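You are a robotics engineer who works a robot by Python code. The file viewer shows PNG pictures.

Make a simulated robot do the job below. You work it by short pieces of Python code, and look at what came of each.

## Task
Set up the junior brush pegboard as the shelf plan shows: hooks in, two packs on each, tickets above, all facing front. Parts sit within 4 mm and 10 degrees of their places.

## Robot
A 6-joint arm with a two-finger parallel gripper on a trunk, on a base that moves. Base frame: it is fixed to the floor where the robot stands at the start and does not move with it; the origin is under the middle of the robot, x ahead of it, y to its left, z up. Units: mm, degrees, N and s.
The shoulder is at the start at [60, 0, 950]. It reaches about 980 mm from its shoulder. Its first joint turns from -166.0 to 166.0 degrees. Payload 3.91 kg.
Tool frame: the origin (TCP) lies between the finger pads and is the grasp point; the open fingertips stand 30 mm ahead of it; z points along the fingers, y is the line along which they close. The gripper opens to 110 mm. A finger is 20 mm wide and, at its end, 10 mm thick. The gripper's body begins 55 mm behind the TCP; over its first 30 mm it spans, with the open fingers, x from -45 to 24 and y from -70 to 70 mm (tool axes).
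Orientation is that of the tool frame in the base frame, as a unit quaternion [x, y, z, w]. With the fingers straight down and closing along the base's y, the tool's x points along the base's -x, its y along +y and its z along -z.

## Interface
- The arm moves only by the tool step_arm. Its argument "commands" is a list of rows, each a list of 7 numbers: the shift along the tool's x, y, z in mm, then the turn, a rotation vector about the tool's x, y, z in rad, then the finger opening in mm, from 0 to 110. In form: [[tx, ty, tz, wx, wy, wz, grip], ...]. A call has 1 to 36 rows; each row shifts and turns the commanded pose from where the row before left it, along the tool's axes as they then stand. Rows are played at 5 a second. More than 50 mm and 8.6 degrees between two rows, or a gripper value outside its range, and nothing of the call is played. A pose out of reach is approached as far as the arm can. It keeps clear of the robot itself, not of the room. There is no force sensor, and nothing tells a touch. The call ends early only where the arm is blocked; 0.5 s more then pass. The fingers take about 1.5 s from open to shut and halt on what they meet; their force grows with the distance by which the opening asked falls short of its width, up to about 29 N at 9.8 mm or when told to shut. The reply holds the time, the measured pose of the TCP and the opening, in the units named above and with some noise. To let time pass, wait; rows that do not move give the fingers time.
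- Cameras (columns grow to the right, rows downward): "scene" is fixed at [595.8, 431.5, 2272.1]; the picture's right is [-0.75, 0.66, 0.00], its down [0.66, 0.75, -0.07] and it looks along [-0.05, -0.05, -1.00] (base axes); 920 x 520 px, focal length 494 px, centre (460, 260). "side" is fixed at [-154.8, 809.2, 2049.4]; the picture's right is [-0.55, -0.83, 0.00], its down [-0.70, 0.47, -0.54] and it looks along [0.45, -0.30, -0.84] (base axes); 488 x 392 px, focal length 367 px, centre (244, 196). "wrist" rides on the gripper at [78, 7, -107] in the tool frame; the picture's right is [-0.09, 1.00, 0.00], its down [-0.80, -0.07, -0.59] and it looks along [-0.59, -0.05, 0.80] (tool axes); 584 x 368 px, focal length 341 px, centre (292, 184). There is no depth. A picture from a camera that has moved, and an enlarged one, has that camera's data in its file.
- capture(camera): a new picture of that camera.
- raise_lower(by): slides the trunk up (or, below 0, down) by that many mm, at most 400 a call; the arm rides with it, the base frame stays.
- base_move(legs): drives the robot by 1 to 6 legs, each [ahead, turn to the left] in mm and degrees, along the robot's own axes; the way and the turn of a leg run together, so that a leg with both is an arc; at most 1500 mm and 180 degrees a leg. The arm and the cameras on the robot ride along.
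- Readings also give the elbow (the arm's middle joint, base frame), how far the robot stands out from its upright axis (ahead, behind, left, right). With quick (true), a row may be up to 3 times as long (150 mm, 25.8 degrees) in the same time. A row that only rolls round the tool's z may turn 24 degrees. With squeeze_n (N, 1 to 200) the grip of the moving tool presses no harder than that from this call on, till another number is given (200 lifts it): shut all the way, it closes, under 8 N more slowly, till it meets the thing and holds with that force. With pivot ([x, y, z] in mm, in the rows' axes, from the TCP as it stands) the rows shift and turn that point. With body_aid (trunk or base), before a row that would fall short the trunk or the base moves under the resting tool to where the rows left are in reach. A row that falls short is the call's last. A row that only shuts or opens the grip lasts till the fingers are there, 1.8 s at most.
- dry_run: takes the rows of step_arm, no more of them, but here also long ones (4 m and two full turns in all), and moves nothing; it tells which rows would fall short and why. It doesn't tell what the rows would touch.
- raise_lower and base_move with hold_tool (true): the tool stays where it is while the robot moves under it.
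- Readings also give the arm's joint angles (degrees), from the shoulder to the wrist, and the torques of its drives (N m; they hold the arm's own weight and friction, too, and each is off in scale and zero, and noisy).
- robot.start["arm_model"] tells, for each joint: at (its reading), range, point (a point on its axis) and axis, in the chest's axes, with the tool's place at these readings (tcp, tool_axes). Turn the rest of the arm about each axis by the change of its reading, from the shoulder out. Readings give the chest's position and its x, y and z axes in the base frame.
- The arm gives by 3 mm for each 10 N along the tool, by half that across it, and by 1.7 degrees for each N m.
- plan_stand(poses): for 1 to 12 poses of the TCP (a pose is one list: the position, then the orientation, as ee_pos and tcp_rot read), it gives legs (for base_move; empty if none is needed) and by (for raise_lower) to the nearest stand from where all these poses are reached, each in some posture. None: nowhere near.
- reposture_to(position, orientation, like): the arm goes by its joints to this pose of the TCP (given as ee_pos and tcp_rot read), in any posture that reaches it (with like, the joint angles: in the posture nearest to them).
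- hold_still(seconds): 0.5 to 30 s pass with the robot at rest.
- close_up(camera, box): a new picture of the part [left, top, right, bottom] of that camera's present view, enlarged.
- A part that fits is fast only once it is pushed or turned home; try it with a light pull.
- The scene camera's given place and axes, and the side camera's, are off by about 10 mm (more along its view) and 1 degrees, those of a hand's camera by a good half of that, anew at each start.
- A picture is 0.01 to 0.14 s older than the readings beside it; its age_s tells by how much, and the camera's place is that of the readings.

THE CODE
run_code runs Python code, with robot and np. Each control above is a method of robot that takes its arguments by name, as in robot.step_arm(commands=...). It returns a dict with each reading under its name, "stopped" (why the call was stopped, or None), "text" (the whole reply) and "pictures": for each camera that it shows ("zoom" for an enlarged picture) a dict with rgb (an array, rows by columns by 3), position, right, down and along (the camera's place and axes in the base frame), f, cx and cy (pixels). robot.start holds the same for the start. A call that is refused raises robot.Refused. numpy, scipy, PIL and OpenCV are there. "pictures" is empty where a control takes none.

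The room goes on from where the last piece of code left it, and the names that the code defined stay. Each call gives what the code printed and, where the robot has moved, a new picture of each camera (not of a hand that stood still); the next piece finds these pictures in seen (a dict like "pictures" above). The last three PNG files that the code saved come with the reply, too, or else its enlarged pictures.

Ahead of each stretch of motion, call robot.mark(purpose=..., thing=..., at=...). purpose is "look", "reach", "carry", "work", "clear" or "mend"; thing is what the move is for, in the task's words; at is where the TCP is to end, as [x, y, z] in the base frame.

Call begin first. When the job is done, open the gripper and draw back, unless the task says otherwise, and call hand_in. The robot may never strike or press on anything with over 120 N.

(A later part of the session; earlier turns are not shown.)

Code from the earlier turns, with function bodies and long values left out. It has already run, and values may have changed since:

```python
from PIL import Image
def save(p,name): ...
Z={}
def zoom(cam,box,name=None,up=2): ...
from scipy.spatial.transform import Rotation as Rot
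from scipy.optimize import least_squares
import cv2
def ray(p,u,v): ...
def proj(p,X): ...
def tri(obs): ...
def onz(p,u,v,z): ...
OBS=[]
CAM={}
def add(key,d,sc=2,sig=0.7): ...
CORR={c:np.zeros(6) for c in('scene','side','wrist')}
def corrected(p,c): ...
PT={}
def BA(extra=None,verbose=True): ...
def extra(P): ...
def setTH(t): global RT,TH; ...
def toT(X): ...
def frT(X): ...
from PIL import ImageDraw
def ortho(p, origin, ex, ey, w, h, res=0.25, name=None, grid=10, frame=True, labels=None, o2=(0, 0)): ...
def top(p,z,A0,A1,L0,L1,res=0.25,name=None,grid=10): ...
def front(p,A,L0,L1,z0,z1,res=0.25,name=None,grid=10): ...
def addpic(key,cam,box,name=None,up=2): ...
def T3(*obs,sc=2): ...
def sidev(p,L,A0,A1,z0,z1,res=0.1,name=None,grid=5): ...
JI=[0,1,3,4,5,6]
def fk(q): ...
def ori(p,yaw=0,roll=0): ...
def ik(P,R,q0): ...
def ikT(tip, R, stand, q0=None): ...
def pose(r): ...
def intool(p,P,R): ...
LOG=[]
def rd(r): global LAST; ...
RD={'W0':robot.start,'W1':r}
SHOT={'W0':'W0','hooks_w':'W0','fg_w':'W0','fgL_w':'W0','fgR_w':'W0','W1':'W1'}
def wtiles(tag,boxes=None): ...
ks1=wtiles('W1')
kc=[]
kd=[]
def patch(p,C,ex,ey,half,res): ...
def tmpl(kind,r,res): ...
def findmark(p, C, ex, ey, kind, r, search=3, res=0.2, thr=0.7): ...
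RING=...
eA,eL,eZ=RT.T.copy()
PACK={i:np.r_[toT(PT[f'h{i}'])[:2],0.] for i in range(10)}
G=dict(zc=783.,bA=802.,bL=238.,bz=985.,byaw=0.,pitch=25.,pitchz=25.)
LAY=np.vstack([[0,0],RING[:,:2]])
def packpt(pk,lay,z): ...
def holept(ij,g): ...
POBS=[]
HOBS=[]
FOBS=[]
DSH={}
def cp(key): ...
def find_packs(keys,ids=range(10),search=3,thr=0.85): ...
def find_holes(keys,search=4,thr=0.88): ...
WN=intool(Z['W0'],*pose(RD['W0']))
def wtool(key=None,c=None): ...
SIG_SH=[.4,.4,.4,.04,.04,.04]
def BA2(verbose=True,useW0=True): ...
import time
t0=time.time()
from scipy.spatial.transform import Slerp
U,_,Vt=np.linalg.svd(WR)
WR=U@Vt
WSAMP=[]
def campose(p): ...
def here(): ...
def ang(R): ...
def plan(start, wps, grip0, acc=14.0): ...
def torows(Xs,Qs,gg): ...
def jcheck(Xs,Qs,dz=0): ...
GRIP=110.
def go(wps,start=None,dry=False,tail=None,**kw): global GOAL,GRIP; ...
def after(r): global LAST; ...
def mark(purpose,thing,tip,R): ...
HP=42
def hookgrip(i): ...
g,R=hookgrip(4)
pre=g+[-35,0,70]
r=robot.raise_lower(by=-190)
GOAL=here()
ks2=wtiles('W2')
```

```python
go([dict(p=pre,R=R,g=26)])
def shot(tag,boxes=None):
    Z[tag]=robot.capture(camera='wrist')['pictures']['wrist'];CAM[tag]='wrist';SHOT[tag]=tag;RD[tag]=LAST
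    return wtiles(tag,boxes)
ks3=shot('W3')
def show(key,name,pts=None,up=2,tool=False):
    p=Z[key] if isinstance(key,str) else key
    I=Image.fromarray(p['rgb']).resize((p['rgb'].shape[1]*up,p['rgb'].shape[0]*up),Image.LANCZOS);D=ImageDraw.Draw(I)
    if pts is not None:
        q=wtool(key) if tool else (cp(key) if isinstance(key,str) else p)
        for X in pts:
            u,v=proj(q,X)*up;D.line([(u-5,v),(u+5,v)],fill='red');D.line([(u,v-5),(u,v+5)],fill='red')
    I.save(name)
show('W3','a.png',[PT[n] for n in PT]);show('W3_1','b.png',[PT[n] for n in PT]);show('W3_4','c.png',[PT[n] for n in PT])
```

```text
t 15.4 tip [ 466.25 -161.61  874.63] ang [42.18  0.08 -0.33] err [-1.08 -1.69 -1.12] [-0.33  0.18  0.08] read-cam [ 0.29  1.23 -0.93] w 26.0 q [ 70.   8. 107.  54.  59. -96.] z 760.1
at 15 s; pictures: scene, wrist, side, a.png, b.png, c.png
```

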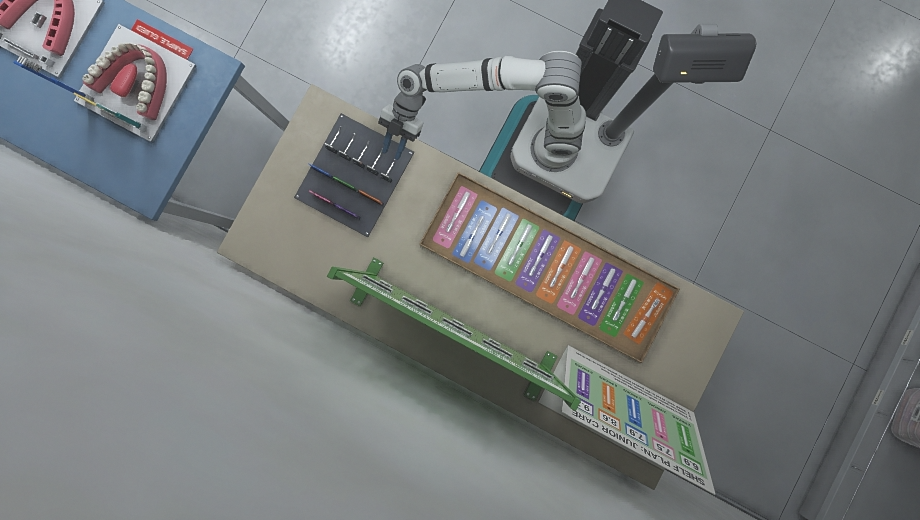

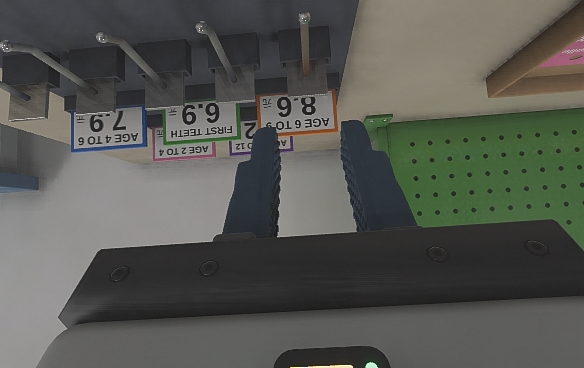

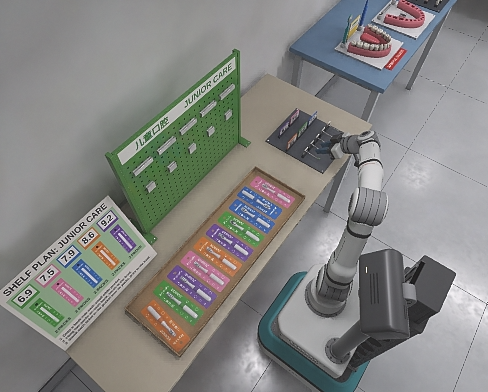

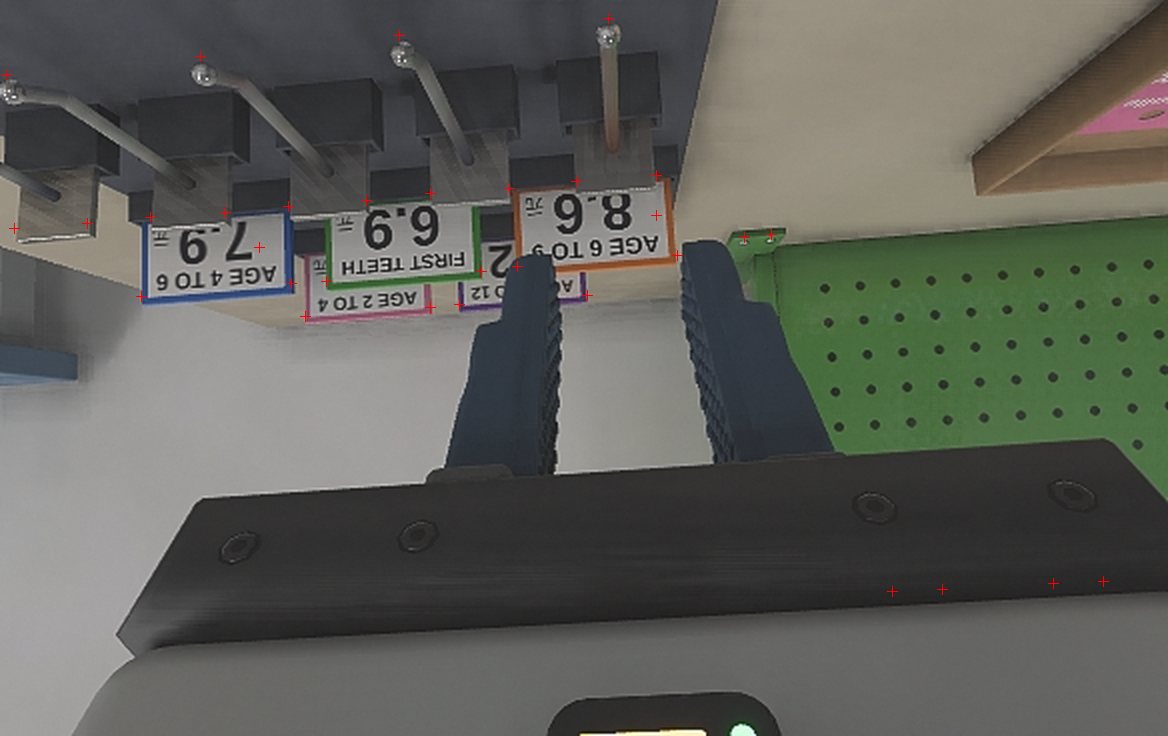

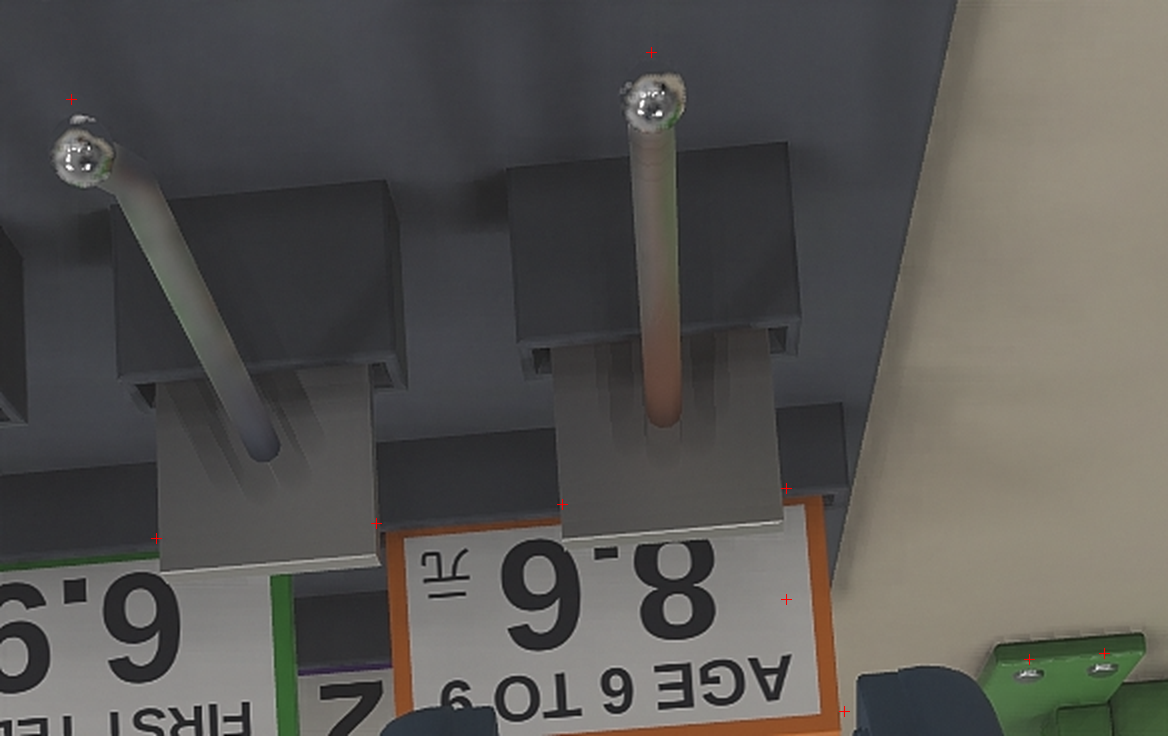

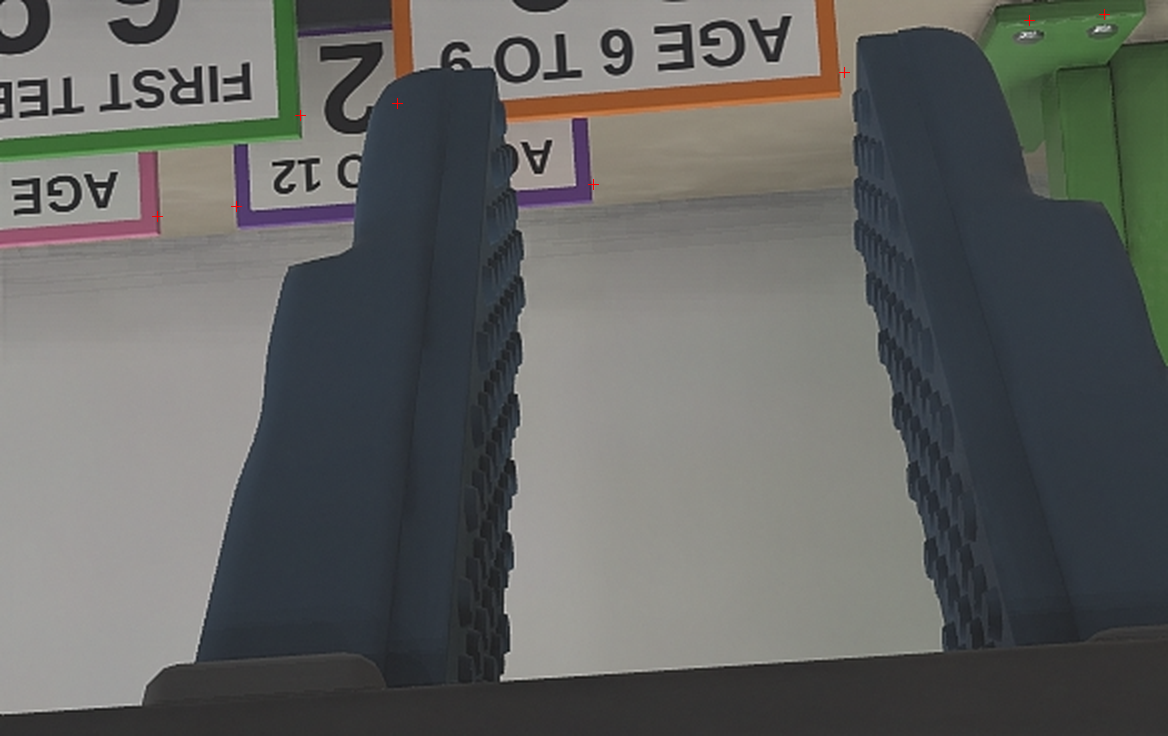

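```python
add('W3_1',dict(t4=(654,103),t3=(83,159),k4fr=(563,538),k4fl=(783,519),k3fr=(161,571),k3fl=(377,553),f1=(1029,675),f2=(1103,668)),2,1.0)
add('W3_4',dict(Gfl=(301,134),Ofl=(840,91),Vfr=(238,226),Vfl=(592,201),Kfl=(159,232)),2,1.0)
FOBS+= [('W3_4',1,-1,26.0,494/2,70/2),('W3_4',1,1,26.0,858/2,37/2)]
print(find_packs(ks2,search=5),find_holes(ks2,search=6,thr=.85),find_holes(ks3,search=9,thr=.88))
import inspect
def corrected(p,c):
    if '_R' not in p:
        U,_,Vt=np.linalg.svd(np.stack([p['right'],p['down'],p['along']],1));R=U@Vt
    else:R=p['_R']
    R2=R@cv2.Rodrigues(np.radians(np.asarray(c[3:6],float)))[0]
    q=dict(p);q['position']=p['position']+R@c[:3];q['right'],q['down'],q['along']=R2.T;q['_R']=R2
    return q
G['fd']=1.4
def BA2(verbose=True):
    names=sorted({o[0] for o in OBS if sum(1 for q in OBS if q[0]==o[0])>=2});idx={n:i for i,n in enumerate(names)}
    obs=[o for o in OBS if o[0] in idx]
    for n in names:
        if n not in PT: PT[n]=tri([(cp(o[1]),o[2],o[3]) for o in obs if o[0]==n])[0]
    keys=sorted({o[1] for o in obs}|{o[0] for o in POBS+HOBS})
    ZZ={k:corrected(Z[k],np.zeros(6)) for k in keys}
    shots=sorted({SHOT[k] for k in keys if k in SHOT});gk=list(G);cams=list(CORR)
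    x0=np.concatenate([CORR[c] for c in cams]+[DSH.get(s,np.zeros(6)) for s in shots]+[[G[k] for k in gk]]+[PACK[i] for i in range(10)]+[LAY[1:].ravel()]+[PT[n] for n in names])
    def un(x):
        C={c:x[6*i:6*i+6] for i,c in enumerate(cams)};n=18
        D={s:x[n+6*i:n+6*i+6] for i,s in enumerate(shots)};n+=6*len(shots)
        g=dict(zip(gk,x[n:n+len(gk)]));n+=len(gk)
        pk=x[n:n+30].reshape(10,3);n+=30
        lay=np.vstack([[0,0],x[n:n+14].reshape(7,2)]);n+=14
        return C,D,g,pk,lay,x[n:].reshape(-1,3)
    grp={}
    for k in keys:
        a=[o for o in obs if o[1]==k];b=np.array([o[1:] for o in POBS if o[0]==k]).reshape(-1,4);c=np.array([o[1:] for o in HOBS if o[0]==k]).reshape(-1,4)
        sb=0.2*max(1,np.sqrt(len(b)/12));sc=0.2*max(1,np.sqrt(len(c)/12))
        grp[k]=(np.array([idx[o[0]] for o in a],int),b[:,0].astype(int),b[:,1].astype(int),c[:,:2],np.vstack([np.array([o[2:4] for o in a]).reshape(-1,2),b[:,2:],c[:,2:]]),np.r_[[o[4] for o in a],[sb]*len(b),[sc]*len(c)])
    pri={'scene':[7,7,14,.8,.8,.8],'side':[7,7,14,.8,.8,.8],'wrist':[5,5,8,.5,.5,.5]}
    def f(x,rep=False):
        C,D,g,pk,lay,P=un(x);r=[]
        PK=np.array([packpt(pk[i],lay,g['zc']) for i in range(10)])
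        for k in keys:
            ii,bi,bj,cij,uv,sg=grp[k];p=corrected(ZZ[k],C[CAM[k]])
            if k in SHOT:p=corrected(p,D[SHOT[k]])
            e=proj(p,np.vstack([P[ii],frT(PK[bi,bj]),frT(holept(cij,g))]))-uv
            r.append((e/sg[:,None]).ravel())
            if rep and k in SHOT:print('  ',k,len(e),'rms',np.sqrt((e**2).mean(0)),'max',np.abs(e).max().round(1))
        for k,sx,sy,w,u,v in FOBS:
            e=proj(wtool(k,C['wrist']),[sx*g['fx'],sy*(w/2+g['fd']),30])-[u,v];r.append(e/(Z[k]['f']/160*0.3))
            if rep:print('   finger',k,e/Z[k]['f']*160)
        for c in cams:r.append(C[c]/pri[c])
        for s in shots:r.append(D[s]/SIG_SH)
        r.append([(g['fx']-9.5)/.5,(lay[1:5,1].mean()+lay[5:,1].mean())/.01,(lay[1,1]-lay[4,1])/.01])
        Pd={n:P[idx[n]] for n in names}
        for gr in(['m1','m2','m3','m4'],[n for n in names if n[0]=='T' and n[2]=='f'],[n for n in names if n[0]=='P' and n[2]=='f']):
            z=np.array([Pd[n][2] for n in gr]);r.append((z-z.mean())/.3)
        return np.concatenate(r)
    s=least_squares(f,x0,loss='soft_l1',f_scale=2,x_scale='jac',max_nfev=20,ftol=1e-5)
    C,D,g,pk,lay,P=un(s.x);CORR.update(C);DSH.update(D);G.update(g);LAY[:]=lay
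    for i in range(10):PACK[i]=pk[i]
    for n,p in zip(names,P):PT[n]=p
    print('cost',round(s.cost,1),CORR,'\n',D,'\n',{k:round(float(v),2) for k,v in G.items()})
    cov=np.linalg.pinv(s.jac.T@s.jac);sd=un(np.sqrt(np.diag(cov)));print('sd wrist',sd[0]['wrist'],{k:round(float(v),2) for k,v in sd[2].items()})
    if verbose:f(s.x,True)
BA2();print(wtool()['position'],WSAMP)
for n in sorted(PT):
    if n[0] in 't' or n in('P0fl','P4fr','k4fl','k4fr'):print(n,toT(PT[n]))
show('W3_0','a.png',[PT[n] for n in PT])
addpic('fg_c','scene',[365,95,435,175],'b.png',1);addpic('fg_s','side',[305,115,375,175],'c.png',2)
```

```text
25 13 46
cost 81.3 {'scene': array([  7.11,   2.12, -14.41,  -0.75,  -0.51,   0.38]), 'side': array([ 3.88,  1.46,  1.17, -0.02, -0.13, -0.63]), 'wrist': array([ -7.85,   2.  , -11.04,   0.1 ,  -0.15,   0.24])} 
 {'W0': array([-0.13, -0.1 , -0.03,  0.01, -0.  , -0.02]), 'W1': array([ 0.07,  0.36, -0.54, -0.  ,  0.01,  0.01]), 'W2': array([-0.4 , -0.83,  0.8 ,  0.01, -0.02,  0.01]), 'W3': array([ 0.4 ,  0.29,  0.28, -0.01,  0.01,  0.  ])} 
 {'zc': 785.57, 'bA': 797.96, 'bL': 239.33, 'bz': 990.79, 'byaw': -0.09, 'pitch': 25.04, 'pitchz': 25.05, 'fx': 9.8, 'fd': 1.9}
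sd wrist [0.2  0.21 0.83 0.03 0.05 0.04] {'zc': 0.63, 'bA': 0.73, 'bL': 0.66, 'bz': 0.55, 'byaw': 0.06, 'pitch': 0.04, 'pitchz': 0.04, 'fx': 0.16, 'fd': 0.29}
   W1_0 16 rms [0.4  0.42] max 1.0
   W1_1 12 rms [0.28 0.28] max 0.7
   W1_2 10 rms [0.09 0.06] max 0.2
   W1_4 51 rms [0.05 0.05] max 0.1
   W1_5 60 rms [0.05 0.05] max 0.2
   W2_1 5 rms [0.03 0.01] max 0.0
   W2_2 20 rms [0.06 0.03] max 0.2
   W2_4 6 rms [0.03 0.04] max 0.1
   W2_5 7 rms [0.04 0.05] max 0.1
   W3_1 8 rms [0.24 0.13] max 0.5
   W3_4 5 rms [0.19 0.21] max 0.3
   W3_5 46 rms [0.08 0.05] max 0.2
   hooks_w 9 rms [0.19 0.25] max 0.5
   finger fgL_w [-0.22  0.17]
   finger fgL_w [-0.23  0.11]
   finger fgR_w [0.26 0.01]
   finger fgR_w [ 0.25 -0.12]
   finger W3_4 [ 0.54 -0.19]
   finger W3_4 [-0.71  0.07]
[  83.24   -0.77 -116.66] [array([  77.48,    8.05, -107.37]), array([  77.48,    5.54, -107.22])]
P0fl [ 787.84  460.14 1030.17]
P4fr [ 787.14    8.54 1030.22]
k4fl [ 518.28 -146.79  831.84]
k4fr [ 518.09 -172.76  831.96]
t0 [ 450.71 -352.29  819.85]
t1 [ 450.79 -304.13  819.97]
t2 [ 450.6  -255.92  820.38]
t3 [ 450.72 -207.81  820.45]
t4 [ 451.01 -159.6   820.27]
at 15 s; pictures: a.png, b.png, c.png
```

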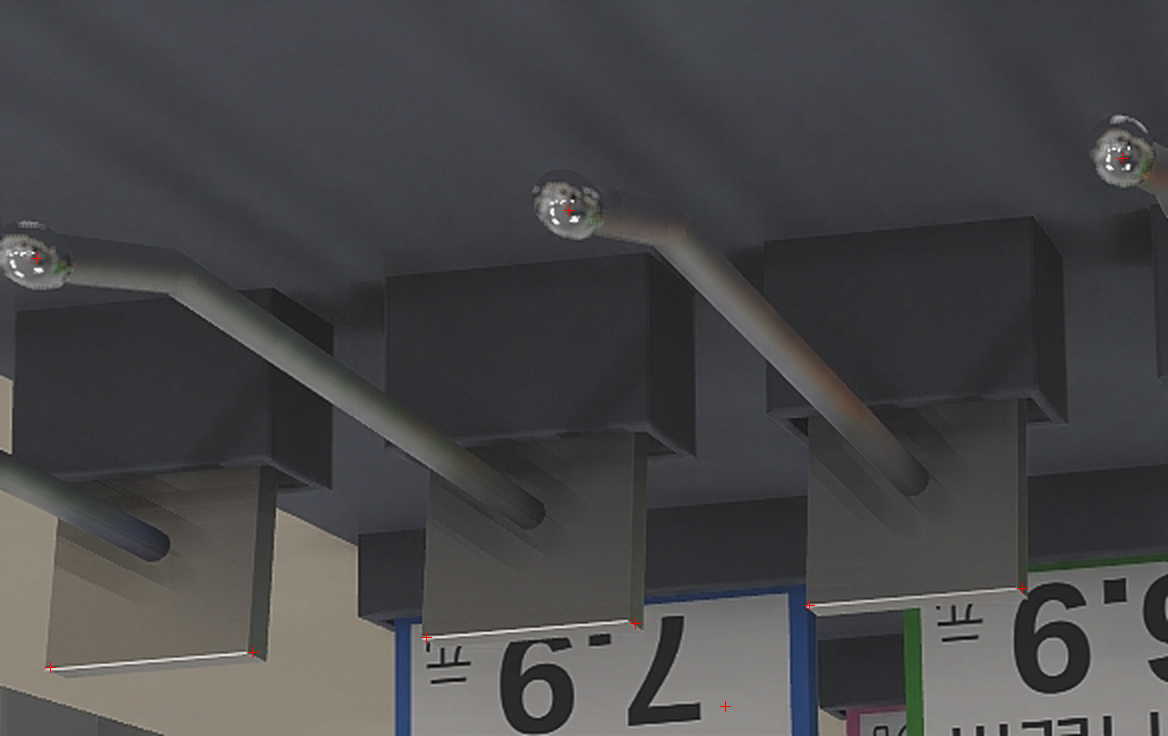

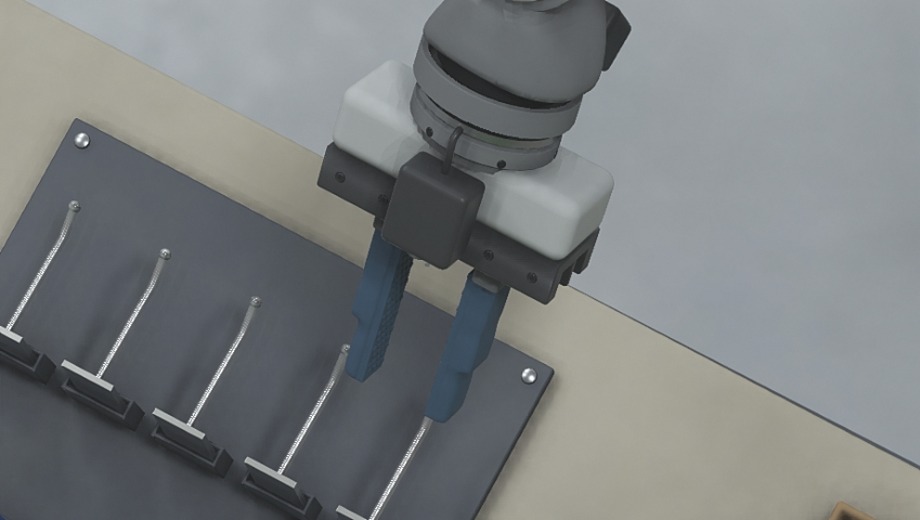

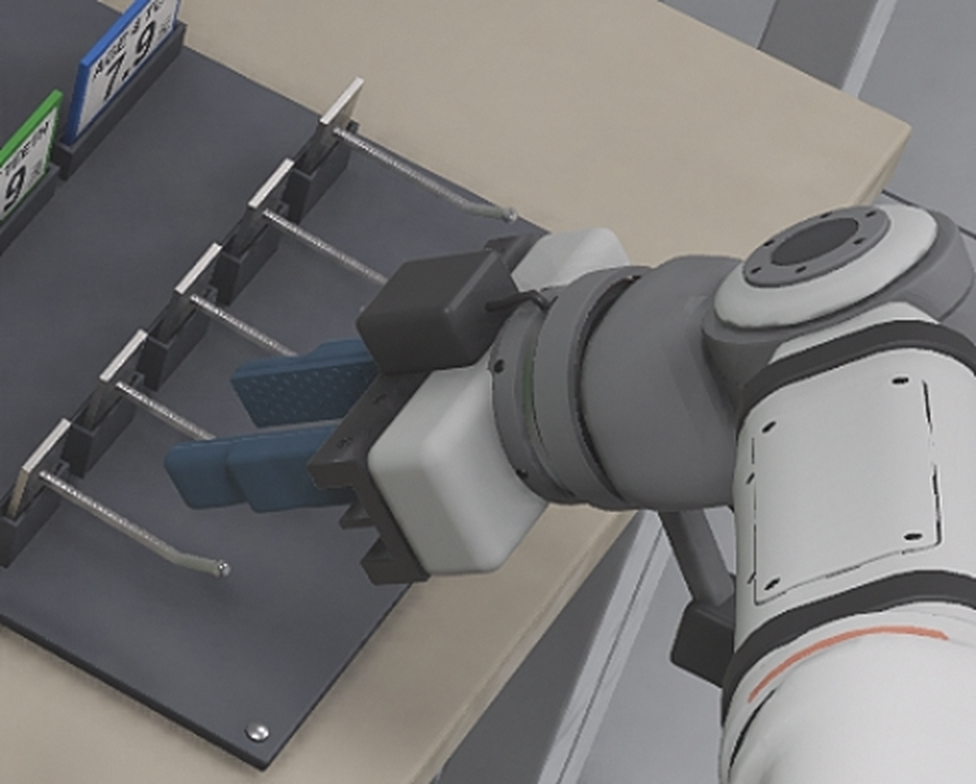

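```python
for l in LOG:print(l['t'],l['ee_pos'],l['chest position'],l['robot x, y, heading'],l['chest axes'][0],l['trunk travel left (down, up)'])
print({k:v for k,v in LAST.items() if k not in('pictures','text')}.keys(), LAST['pictures'].keys())
for k,p in [('reply',LAST['pictures'].get('wrist')),('W3',Z['W3']),('W3_5',Z['W3_5']),('seen',seen['wrist'])]:
    if p is not None:print(k,p['position'],np.round(p['along']*1e4),p['age_s'])
for i in range(3):
    c=robot.capture(camera='wrist');print(c['text'],c['taken'],c['pictures']['wrist']['position']);time.sleep(0.7)
X,Q=here()
pts=[frT(X+Q@np.array([sx*9.8,sy*(13+1.9),0])) for sx in(1,-1) for sy in(1,-1)]
addpic('fg_c2','scene',[378,135,408,165]);addpic('fg_s2','side',[310,135,340,160])
show('fg_c2','a.png',pts,1);show('fg_s2','b.png',pts)
```

```text
9.7 [432.8, 142.0, 1325.9] [-16.1, 264.2, 949.0] [-19.5, 265.5, 20.3] [0.9366, 0.3503, 0.0] [-375.0, 235.0]
12.6 [434.4, 141.7, 1136.1] [-17.2, 263.5, 760.1] [-19.6, 265.6, 20.3] [0.9368, 0.3498, 0.0] [-185.0, 425.0]
15.4 [472.4, 1.8, 893.9] [-17.3, 263.5, 760.1] [-19.6, 265.6, 20.3] [0.9368, 0.3499, 0.0] [-185.0, 425.0]
dict_keys(['stopped', 't', 'ee_pos', 'tcp_rot', 'gripper_width', 'joint angles', 'joint torques', 'elbow', "joints allow a turn about the tool's z of", 'trunk travel left (down, up)', 'robot x, y, heading', 'stands out', 'chest position', 'chest axes']) dict_keys([])
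W3 [347.1 -38.3 908.8] [ 9513.  2915. -1003.] 0.082
W3_5 [347.1 -38.3 908.8] [ 9513.  2915. -1003.] 0.082
seen [347.1 -38.3 908.8] [ 9513.  2915. -1003.] 0.082
taken  [347.1 -38.3 908.8]
taken  [347.1 -38.3 908.8]
taken  [347.1 -38.3 908.8]
at 15 s; pictures: a.png, b.png
```

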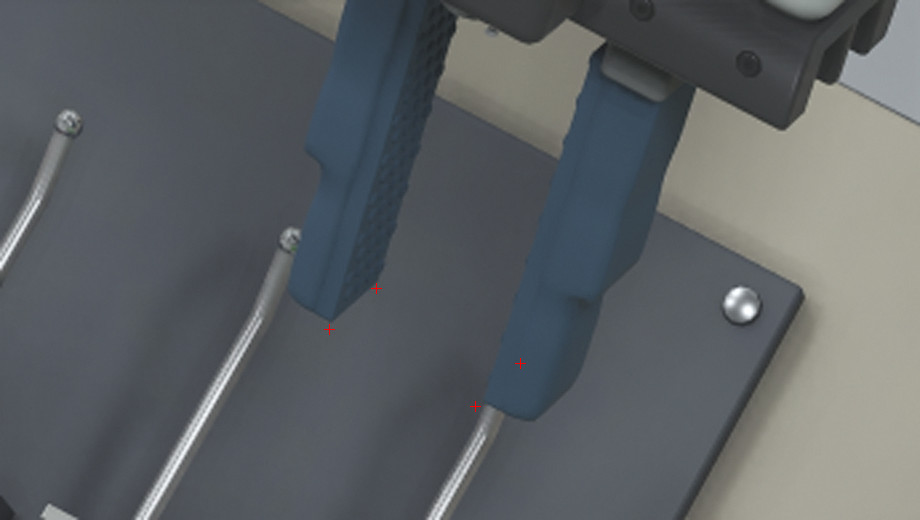

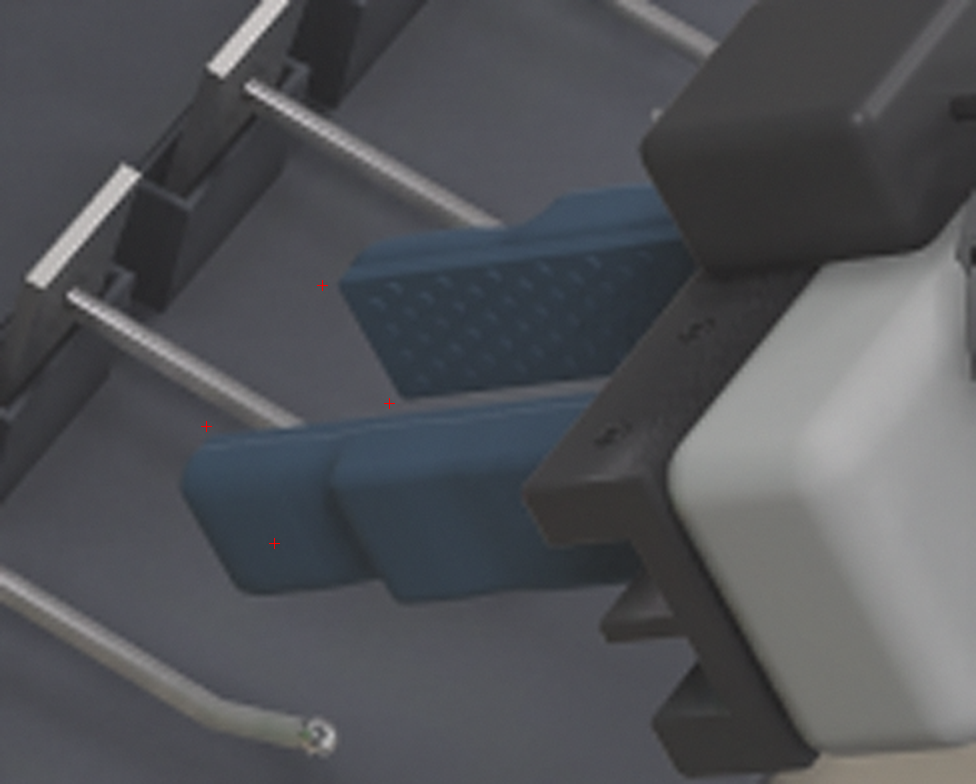

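```python
G['fz']=28.5;G['fd2']=2.4
XOBS=[('fg_c2','W3',-1,-1,26,330,320),('fg_c2','W3',1,-1,26,378,280),('fg_s2','W3',-1,-1,26,340/2,286/2),('fg_s2','W3',1,-1,26,405/2,399/2),('fg_c2','W3',-1,1,26,487,404)]
SIGS={'W1':[1,1,1,.05,.05,.05]};SIG_SH=[.2,.2,.2,.02,.02,.02]
add('W3_0',dict(k2fr=(807,605),k2fl=(1022,588),k1fr=(422,638),k1fl=(629,621),k0fr=(46,669),k0fl=(249,654)),2,1.0)
OBS[:]=[(o[:4]+(2.5,) if (o[1]=='W3_1' and o[0][0]=='t') else o) for o in OBS]
def BA2(verbose=True):
    names=sorted({o[0] for o in OBS if sum(1 for q in OBS if q[0]==o[0])>=2});idx={n:i for i,n in enumerate(names)}
    obs=[o for o in OBS if o[0] in idx]
    for n in names:
        if n not in PT: PT[n]=tri([(cp(o[1]),o[2],o[3]) for o in obs if o[0]==n])[0]
    keys=sorted({o[1] for o in obs}|{o[0] for o in POBS+HOBS})
    ZZ={k:corrected(Z[k],np.zeros(6)) for k in keys+[o[0] for o in XOBS]};TP={o[1]:campose(Z[o[1]]) for o in XOBS}
    shots=sorted({SHOT[k] for k in keys if k in SHOT});gk=list(G);cams=list(CORR)
    x0=np.concatenate([CORR[c] for c in cams]+[DSH.get(s,np.zeros(6)) for s in shots]+[[G[k] for k in gk]]+[PACK[i] for i in range(10)]+[LAY[1:].ravel()]+[PT[n] for n in names])
    def un(x):
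        C={c:x[6*i:6*i+6] for i,c in enumerate(cams)};n=18
        D={s:x[n+6*i:n+6*i+6] for i,s in enumerate(shots)};n+=6*len(shots)
        g=dict(zip(gk,x[n:n+len(gk)]));n+=len(gk)
        pk=x[n:n+30].reshape(10,3);n+=30
        lay=np.vstack([[0,0],x[n:n+14].reshape(7,2)]);n+=14
        return C,D,g,pk,lay,x[n:].reshape(-1,3)
    grp={}
    for k in keys:
        a=[o for o in obs if o[1]==k];b=np.array([o[1:] for o in POBS if o[0]==k]).reshape(-1,4);c=np.array([o[1:] for o in HOBS if o[0]==k]).reshape(-1,4)
        sb=0.2*max(1,np.sqrt(len(b)/12));sc=0.2*max(1,np.sqrt(len(c)/12))
        grp[k]=(np.array([idx[o[0]] for o in a],int),b[:,0].astype(int),b[:,1].astype(int),c[:,:2],np.vstack([np.array([o[2:4] for o in a]).reshape(-1,2),b[:,2:],c[:,2:]]),np.r_[[o[4] for o in a],[sb]*len(b),[sc]*len(c)])
    pri={'scene':[7,7,14,.8,.8,.8],'side':[7,7,14,.8,.8,.8],'wrist':[5,5,8,.5,.5,.5]}
    def f(x,rep=False):
        C,D,g,pk,lay,P=un(x);r=[]
        PK=np.array([packpt(pk[i],lay,g['zc']) for i in range(10)])
        for k in keys:
            ii,bi,bj,cij,uv,sg=grp[k];p=corrected(ZZ[k],C[CAM[k]])
            if k in SHOT:p=corrected(p,D[SHOT[k]])
            e=proj(p,np.vstack([P[ii],frT(PK[bi,bj]),frT(holept(cij,g))]))-uv
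            r.append((e/sg[:,None]).ravel())
            if rep and k in SHOT and np.abs(e).max()>0.6:print('  ',k,len(e),'rms',np.sqrt((e**2).mean(0)),'max',np.abs(e).max().round(1))
        for k,sx,sy,w,u,v in FOBS:
            e=proj(wtool(k,C['wrist']),[sx*g['fx'],sy*(w/2+(g['fd'] if w>100 else g['fd2'])),g['fz']])-[u,v];r.append(e/(Z[k]['f']/160*0.3))
            if rep:print('   finger',k,e/Z[k]['f']*160)
        for k,s_,sx,sy,w,u,v in XOBS:
            e=(proj(corrected(ZZ[k],C[CAM[k]]),TP[s_][0]+TP[s_][1]@[sx*g['fx'],sy*(w/2+g['fd2']),g['fz']])-[u,v])/Z[k]['f']*1450;r.append(e/0.7)
            if rep:print('   finger',k,e)
        for c in cams:r.append(C[c]/pri[c])
        for s in shots:r.append(D[s]/SIGS.get(s,SIG_SH))
        r.append([(g['fx']-9.7)/.5,(g['fz']-30)/2,(g['fd']-g['fd2'])/1.5,(lay[1:5,1].mean()+lay[5:,1].mean())/.01,(lay[1,1]-lay[4,1])/.01])
        Pd={n:P[idx[n]] for n in names}
        for gr in(['m1','m2','m3','m4'],[n for n in names if n[0]=='T' and n[2]=='f'],[n for n in names if n[0]=='P' and n[2]=='f']):
            z=np.array([Pd[n][2] for n in gr]);r.append((z-z.mean())/.3)
        return np.concatenate(r)
    s=least_squares(f,x0,loss='soft_l1',f_scale=2,x_scale='jac',max_nfev=20,ftol=1e-5)
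    C,D,g,pk,lay,P=un(s.x);CORR.update(C);DSH.update(D);G.update(g);LAY[:]=lay
    for i in range(10):PACK[i]=pk[i]
    for n,p in zip(names,P):PT[n]=p
    print('cost',round(s.cost,1),CORR,'\n',D,'\n',{k:round(float(v),2) for k,v in G.items()})
    cov=np.linalg.pinv(s.jac.T@s.jac);sd=un(np.sqrt(np.diag(cov)));print('sd wrist',sd[0]['wrist'],{k:round(float(v),2) for k,v in sd[2].items()})
    if verbose:f(s.x,True)
BA2();print(wtool()['position'])
for n in sorted(PT):
    if n[0] in 'tk' or n in('P0fl','P4fr'):print(n,toT(PT[n]))
```

```text
cost 77.9 {'scene': array([  6.83,   3.49, -15.27,  -0.75,  -0.52,   0.39]), 'side': array([ 2.36,  1.41,  0.82, -0.01, -0.12, -0.62]), 'wrist': array([-7.83,  1.66, -9.13,  0.06, -0.14,  0.25])} 
 {'W0': array([ 0.01,  0.02, -0.04, -0.  ,  0.01, -0.  ]), 'W1': array([ 0.24,  1.47, -1.61,  0.01, -0.01,  0.  ]), 'W2': array([-0.34, -0.03,  0.05, -0.  , -0.03,  0.01]), 'W3': array([ 0.24, -0.07,  0.05,  0.  ,  0.02, -0.  ])} 
 {'zc': 784.73, 'bA': 799.74, 'bL': 239.58, 'bz': 990.22, 'byaw': -0.1, 'pitch': 25.06, 'pitchz': 25.07, 'fx': 9.69, 'fd': 1.01, 'fz': 29.99, 'fd2': 2.49}
sd wrist [0.16 0.32 0.55 0.03 0.04 0.03] {'zc': 0.43, 'bA': 0.49, 'bL': 0.53, 'bz': 0.39, 'byaw': 0.04, 'pitch': 0.03, 'pitchz': 0.03, 'fx': 0.14, 'fd': 0.22, 'fz': 0.46, 'fd2': 0.2}
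   W1_0 16 rms [0.46 0.41] max 1.0
   W1_1 12 rms [0.28 0.28] max 0.7
   W3_1 8 rms [0.75 0.55] max 1.8
   finger fgL_w [0.04 0.17]
   finger fgL_w [0.02 0.12]
   finger fgR_w [0.04 0.03]
   finger fgR_w [ 0.05 -0.11]
   finger W3_4 [-0.18 -0.12]
   finger W3_4 [0.09 0.01]
   finger fg_c2 [0.16 0.1 ]
   finger fg_c2 [-0.16 -0.07]
   finger fg_s2 [-0.57 -0.04]
   finger fg_s2 [-0.45  0.33]
   finger fg_c2 [-0.94 -0.77]
[  82.38   -0.83 -114.93]
P0fl [ 789.63  460.63 1029.64]
P4fr [ 788.87    8.57 1029.69]
k0fl [ 519.17 -339.22  831.57]
k0fr [ 519.27 -365.47  831.27]
k1fl [ 519.59 -291.35  831.32]
k1fr [ 519.39 -317.36  831.32]
k2fl [ 519.49 -242.82  831.41]
k2fr [ 519.53 -269.26  831.24]
k3fl [ 519.51 -195.01  831.21]
k3fr [ 519.39 -221.02  831.2 ]
k4fl [ 519.75 -146.89  831.1 ]
k4fr [ 519.55 -172.87  831.23]
t0 [ 452.07 -352.54  819.15]
t1 [ 452.15 -304.37  819.22]
t2 [ 451.99 -256.14  819.57]
t3 [ 452.11 -208.08  819.52]
t4 [ 452.45 -159.81  819.55]
at 15 s; pictures: none, as the robot has not moved
```

```python
def hookgrip(i):
    t=np.mean([toT(PT[f't{k}']) for k in range(5)],0);L=(toT(PT[f'k{i}fl'])[1]+toT(PT[f'k{i}fr'])[1])/2
    R=ori(HP);return np.array([t[0]+43,L,t[2]-4.25])+8*R[:,2],R
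g,R=hookgrip(4);print(g)
mark('reach','hook',g,R)
go([dict(p=g,R=R,g=14,v=22)])
addpic('tmp','wrist',[232,60,392,160]);show('tmp','a.png')
addpic('tmp','scene',[368,145,408,185]);show('tmp','b.png',up=1)
```

```text
[ 501.1  -159.88  809.8 ]
t 17.2 tip [ 499.78 -160.41  809.01] ang [41.87 -0.38 -0.05] err [-1.32 -0.53 -0.79] [-0.05 -0.13 -0.38] read-cam [ 0.64  1.13 -0.17] w 14.2 q [  66.   13.  111.   61.   50. -103.] z 760.1
at 17 s; pictures: scene, wrist, side, a.png, b.png
```

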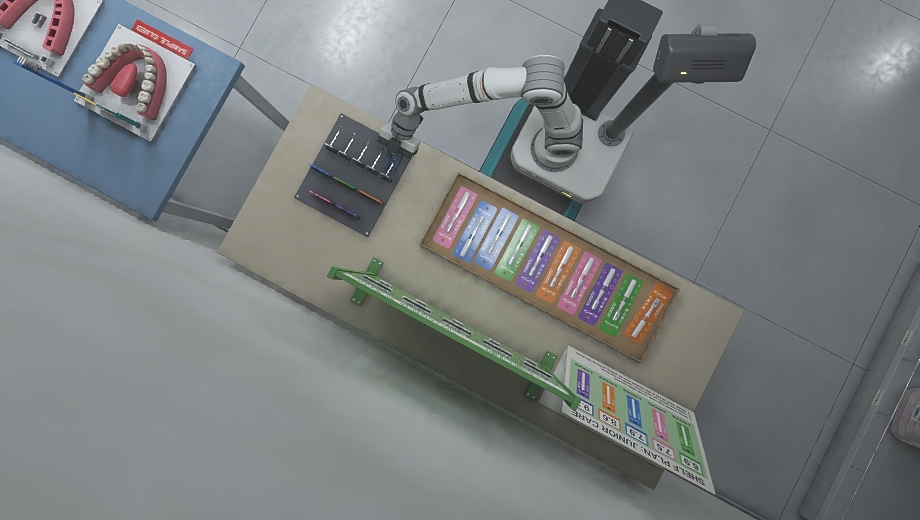

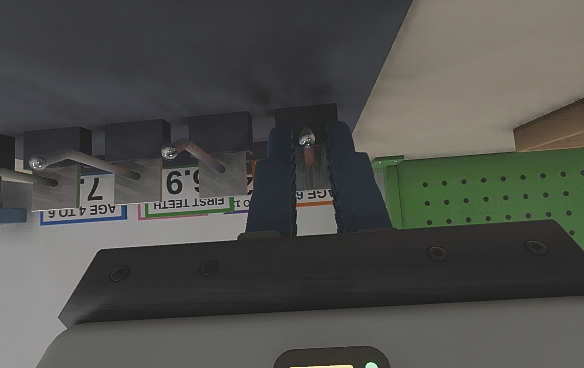

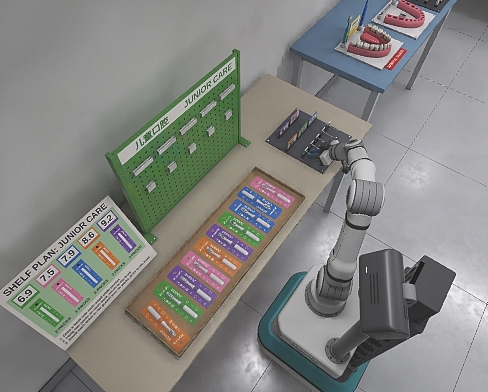

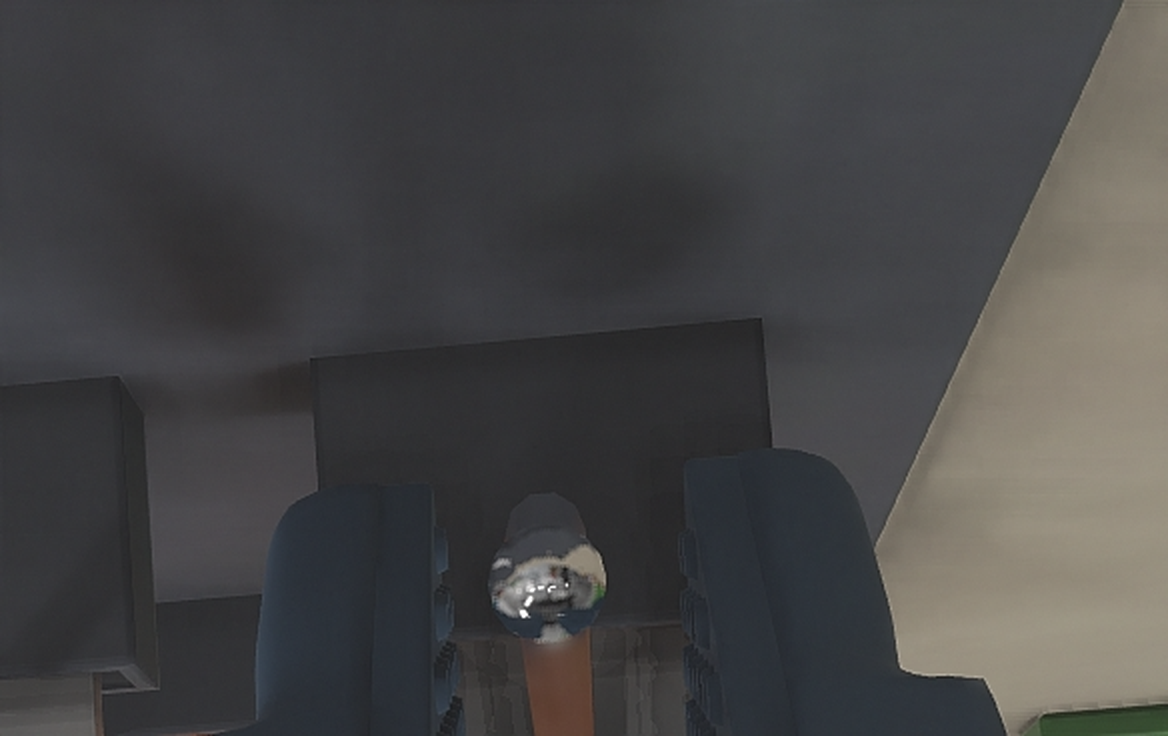

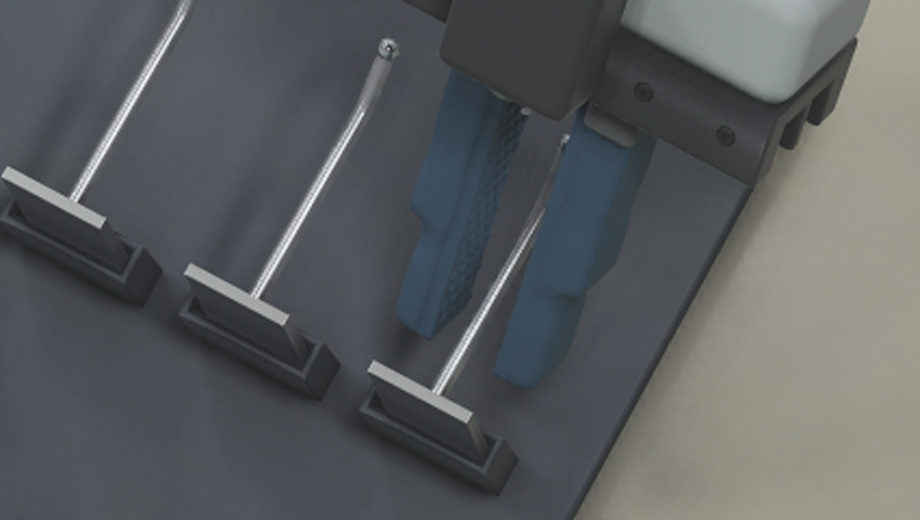

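```python
print(here()[0],ang(here()[1]))
ks4=shot('W4',[[0,110,210,242],[187,90,397,222],[374,115,584,247]])
print(find_holes(ks4,search=4,thr=.88))
for k in ks4:
    o=[q for q in HOBS if q[0]==k]
    if o:
        e=np.array([proj(cp(k),frT(holept(q[1:3],G)))-q[3:] for q in o]);print(k,len(o),e.mean(0),e.std(0))
show('W4_0','a.png',[PT[n] for n in PT]);show('W4_1','b.png',[PT[n] for n in PT])
```

```text
[ 499.78 -160.41  809.01] [41.87 -0.38 -0.05]
24
W4_2 24 [2.05 1.8 ] [0.29 0.17]
at 17 s; pictures: a.png, b.png
```

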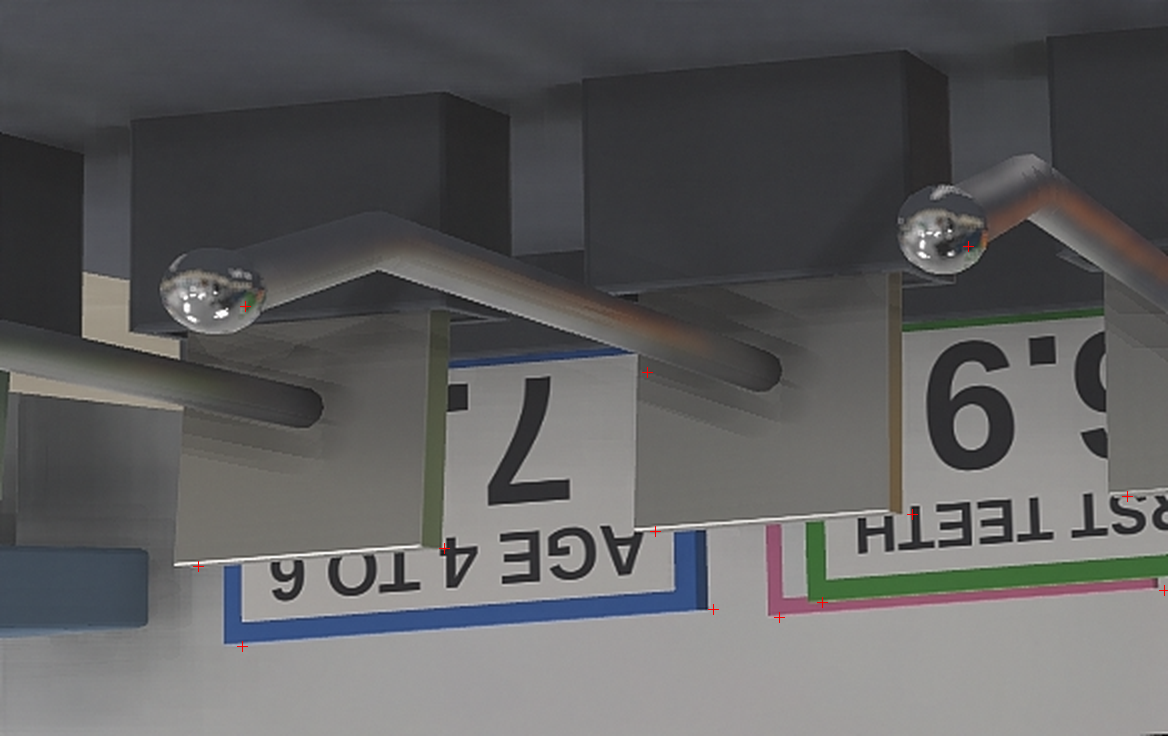

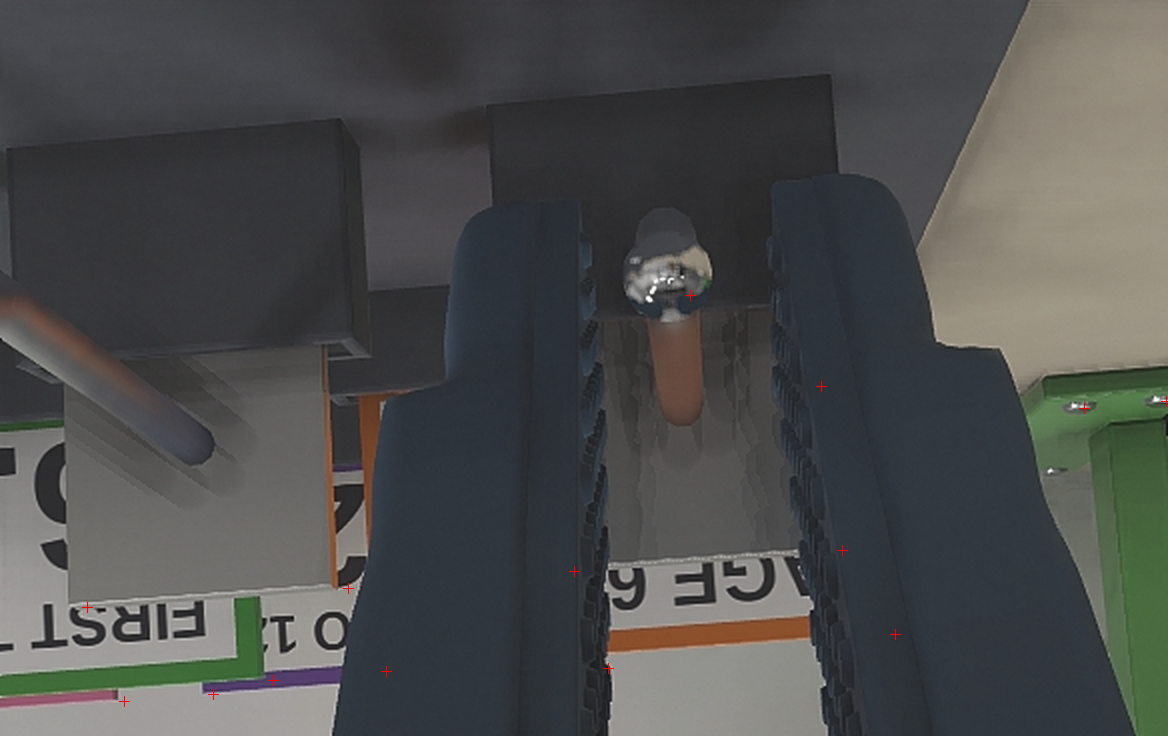

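```python
add('W4_0',dict(t2=(213,291),t3=(943,229),k1fr=(175,563),k1fl=(422,543),k2fr=(635,528),k2fl=(890,509),k3fr=(1110,492),Bfr=(225,644),Bfl=(696,610),Gfr=(808,601),Kfr=(769,617)),2,1.0)
add('W4_1',dict(t4=(668,277),k3fr=(69,600),k3fl=(332,583),Gfl=(257,677),Vfr=(203,693),Kfl=(116,699),f1=(1077,407)),2,1.0)
FOBS+= [('W4_1',1,-1,14.2,580/2,203/2),('W4_1',1,1,14.2,773/2,183/2)]
# the fingers were still moving in W3: keep only their midpoint by a separate gap
FOBS[:]=[(o[:3]+((26+3.0,) if o[0]=='W3_4' else (o[3],))+o[4:]) for o in FOBS]
XOBS[:]=[o[:4]+(29.,)+o[5:] for o in XOBS];XOBS[:]=[]
OBS[:]=[o for o in OBS if not(o[1]=='W3_1' and o[0][0]=='t')]
SIGS={};SIG_SH=[.8,.8,.8,.08,.08,.08]
BA2()
for s in DSH:
    p=Z[s];P,R=pose(RD[s]);c=corrected(p,np.zeros(6))['_R']
    print(s,'fit',toT(cp(s)['_R']@DSH[s][:3]),'read-cam',toT(P+R@WN['position']-p['position']),'rot fit',DSH[s][3:],'rot read',np.degrees(Rot.from_matrix(c.T@R@WR).as_rotvec()))
def vispose(s):
    p=cp(s);w=wtool();R=p['_R']@w['_R'].T;P=p['position']-R@w['position'];return toT(P+30*R[:,2]),RT.T@R
print(vispose('W4')[0],ang(vispose('W4')[1]),hookgrip(4)[0],wtool()['position'])
```

```text
cost 79.8 {'scene': array([  5.92,   2.61, -10.18,  -0.76,  -0.52,   0.42]), 'side': array([ 3.01,  1.33,  6.08, -0.  , -0.11, -0.6 ]), 'wrist': array([-7.83,  1.18, -7.88,  0.07, -0.14,  0.26])} 
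 {'W0': array([ 0.09, -0.06, -0.02,  0.01,  0.02, -0.02]), 'W1': array([-0.3 ,  0.69, -0.59,  0.01, -0.02,  0.01]), 'W2': array([-0.89, -0.56,  0.62, -0.01, -0.04,  0.02]), 'W3': array([ 0.01, -0.51, -0.49,  0.  ,  0.01, -0.02]), 'W4': array([1.1 , 0.41, 0.48, 0.  , 0.02, 0.03])} 
 {'zc': 784.0, 'bA': 798.89, 'bL': 238.14, 'bz': 988.89, 'byaw': -0.12, 'pitch': 24.99, 'pitchz': 24.99, 'fx': 9.64, 'fd': 0.76, 'fz': 30.68, 'fd2': 0.9}
sd wrist [0.23 0.73 1.26 0.05 0.07 0.05] {'zc': 1.0, 'bA': 1.05, 'bL': 0.95, 'bz': 0.9, 'byaw': 0.08, 'pitch': 0.05, 'pitchz': 0.05, 'fx': 0.17, 'fd': 0.63, 'fz': 1.44, 'fd2': 0.21}
   W1_0 16 rms [0.5  0.43] max 1.0
   W1_1 12 rms [0.29 0.29] max 0.7
   W3_0 6 rms [0.38 0.2 ] max 0.8
   W3_4 5 rms [0.55 0.24] max 1.2
   W4_0 11 rms [0.5  0.31] max 0.9
   W4_1 7 rms [0.71 0.41] max 1.6
   finger fgL_w [0.08 0.19]
   finger fgL_w [0.06 0.13]
   finger fgR_w [0.05 0.03]
   finger fgR_w [ 0.06 -0.11]
   finger W3_4 [-0.13 -0.11]
   finger W3_4 [0.1  0.02]
   finger W4_1 [-0.02 -0.22]
   finger W4_1 [-0.22  0.09]
W0 fit [-0.01  0.11 -0.03] read-cam [0.45 0.37 0.2 ] rot fit [ 0.01  0.02 -0.02] rot read [0. 0. 0.]
W1 fit [ 0.17 -0.32  0.88] read-cam [-1.15  0.06  0.94] rot fit [ 0.01 -0.02  0.01] rot read [-0.03 -0.03  0.01]
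Traceback (most recent call last):
  File "code27", line 12, in <module>
    p=Z[s];P,R=pose(RD[s]);c=corrected(p,np.zeros(6))['_R']
                    ~~^^^
KeyError: 'W2'
at 17 s; pictures: none, as the robot has not moved
```

```python
RD['W2']=LOG[1]
for s in DSH:
    p=Z[s];P,R=pose(RD[s]);c=corrected(p,np.zeros(6))['_R']
    print(s,'fit',toT(cp(s)['_R']@DSH[s][:3]),'read-cam',toT(P+R@WN['position']-p['position']),'rot read',np.degrees(Rot.from_matrix(c.T@R@WR).as_rotvec()))
def vispose(s):
    p=cp(s);w=wtool();R=p['_R']@w['_R'].T;P=p['position']-R@w['position'];return toT(P+30*R[:,2]),RT.T@R
print(vispose('W4')[0],ang(vispose('W4')[1]),hookgrip(4)[0],wtool()['position'])
print(vispose('W3')[0],vispose('W2')[0])
```

```text
W0 fit [-0.01  0.11 -0.03] read-cam [0.45 0.37 0.2 ] rot read [0. 0. 0.]
W1 fit [ 0.17 -0.32  0.88] read-cam [-1.15  0.06  0.94] rot read [-0.03 -0.03  0.01]
W2 fit [-0.16 -0.88 -0.83] read-cam [-0.11 -1.45 -0.77] rot read [-0.03  0.01  0.13]
W3 fit [-0.53  0.07 -0.45] read-cam [ 0.38  1.06 -0.51] rot read [0.16 0.04 0.09]
W4 fit [0.59 1.03 0.44] read-cam [0.69 1.04 0.08] rot read [0.09 0.01 0.09]
[ 500.37 -159.3   809.46] [41.87 -0.36 -0.01] [ 501.07 -160.08  808.79] [  82.03   -0.86 -113.64]
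[ 465.71 -161.52  874.16] [ 456.75  -14.45 1106.83]
at 17 s; pictures: none, as the robot has not moved
```

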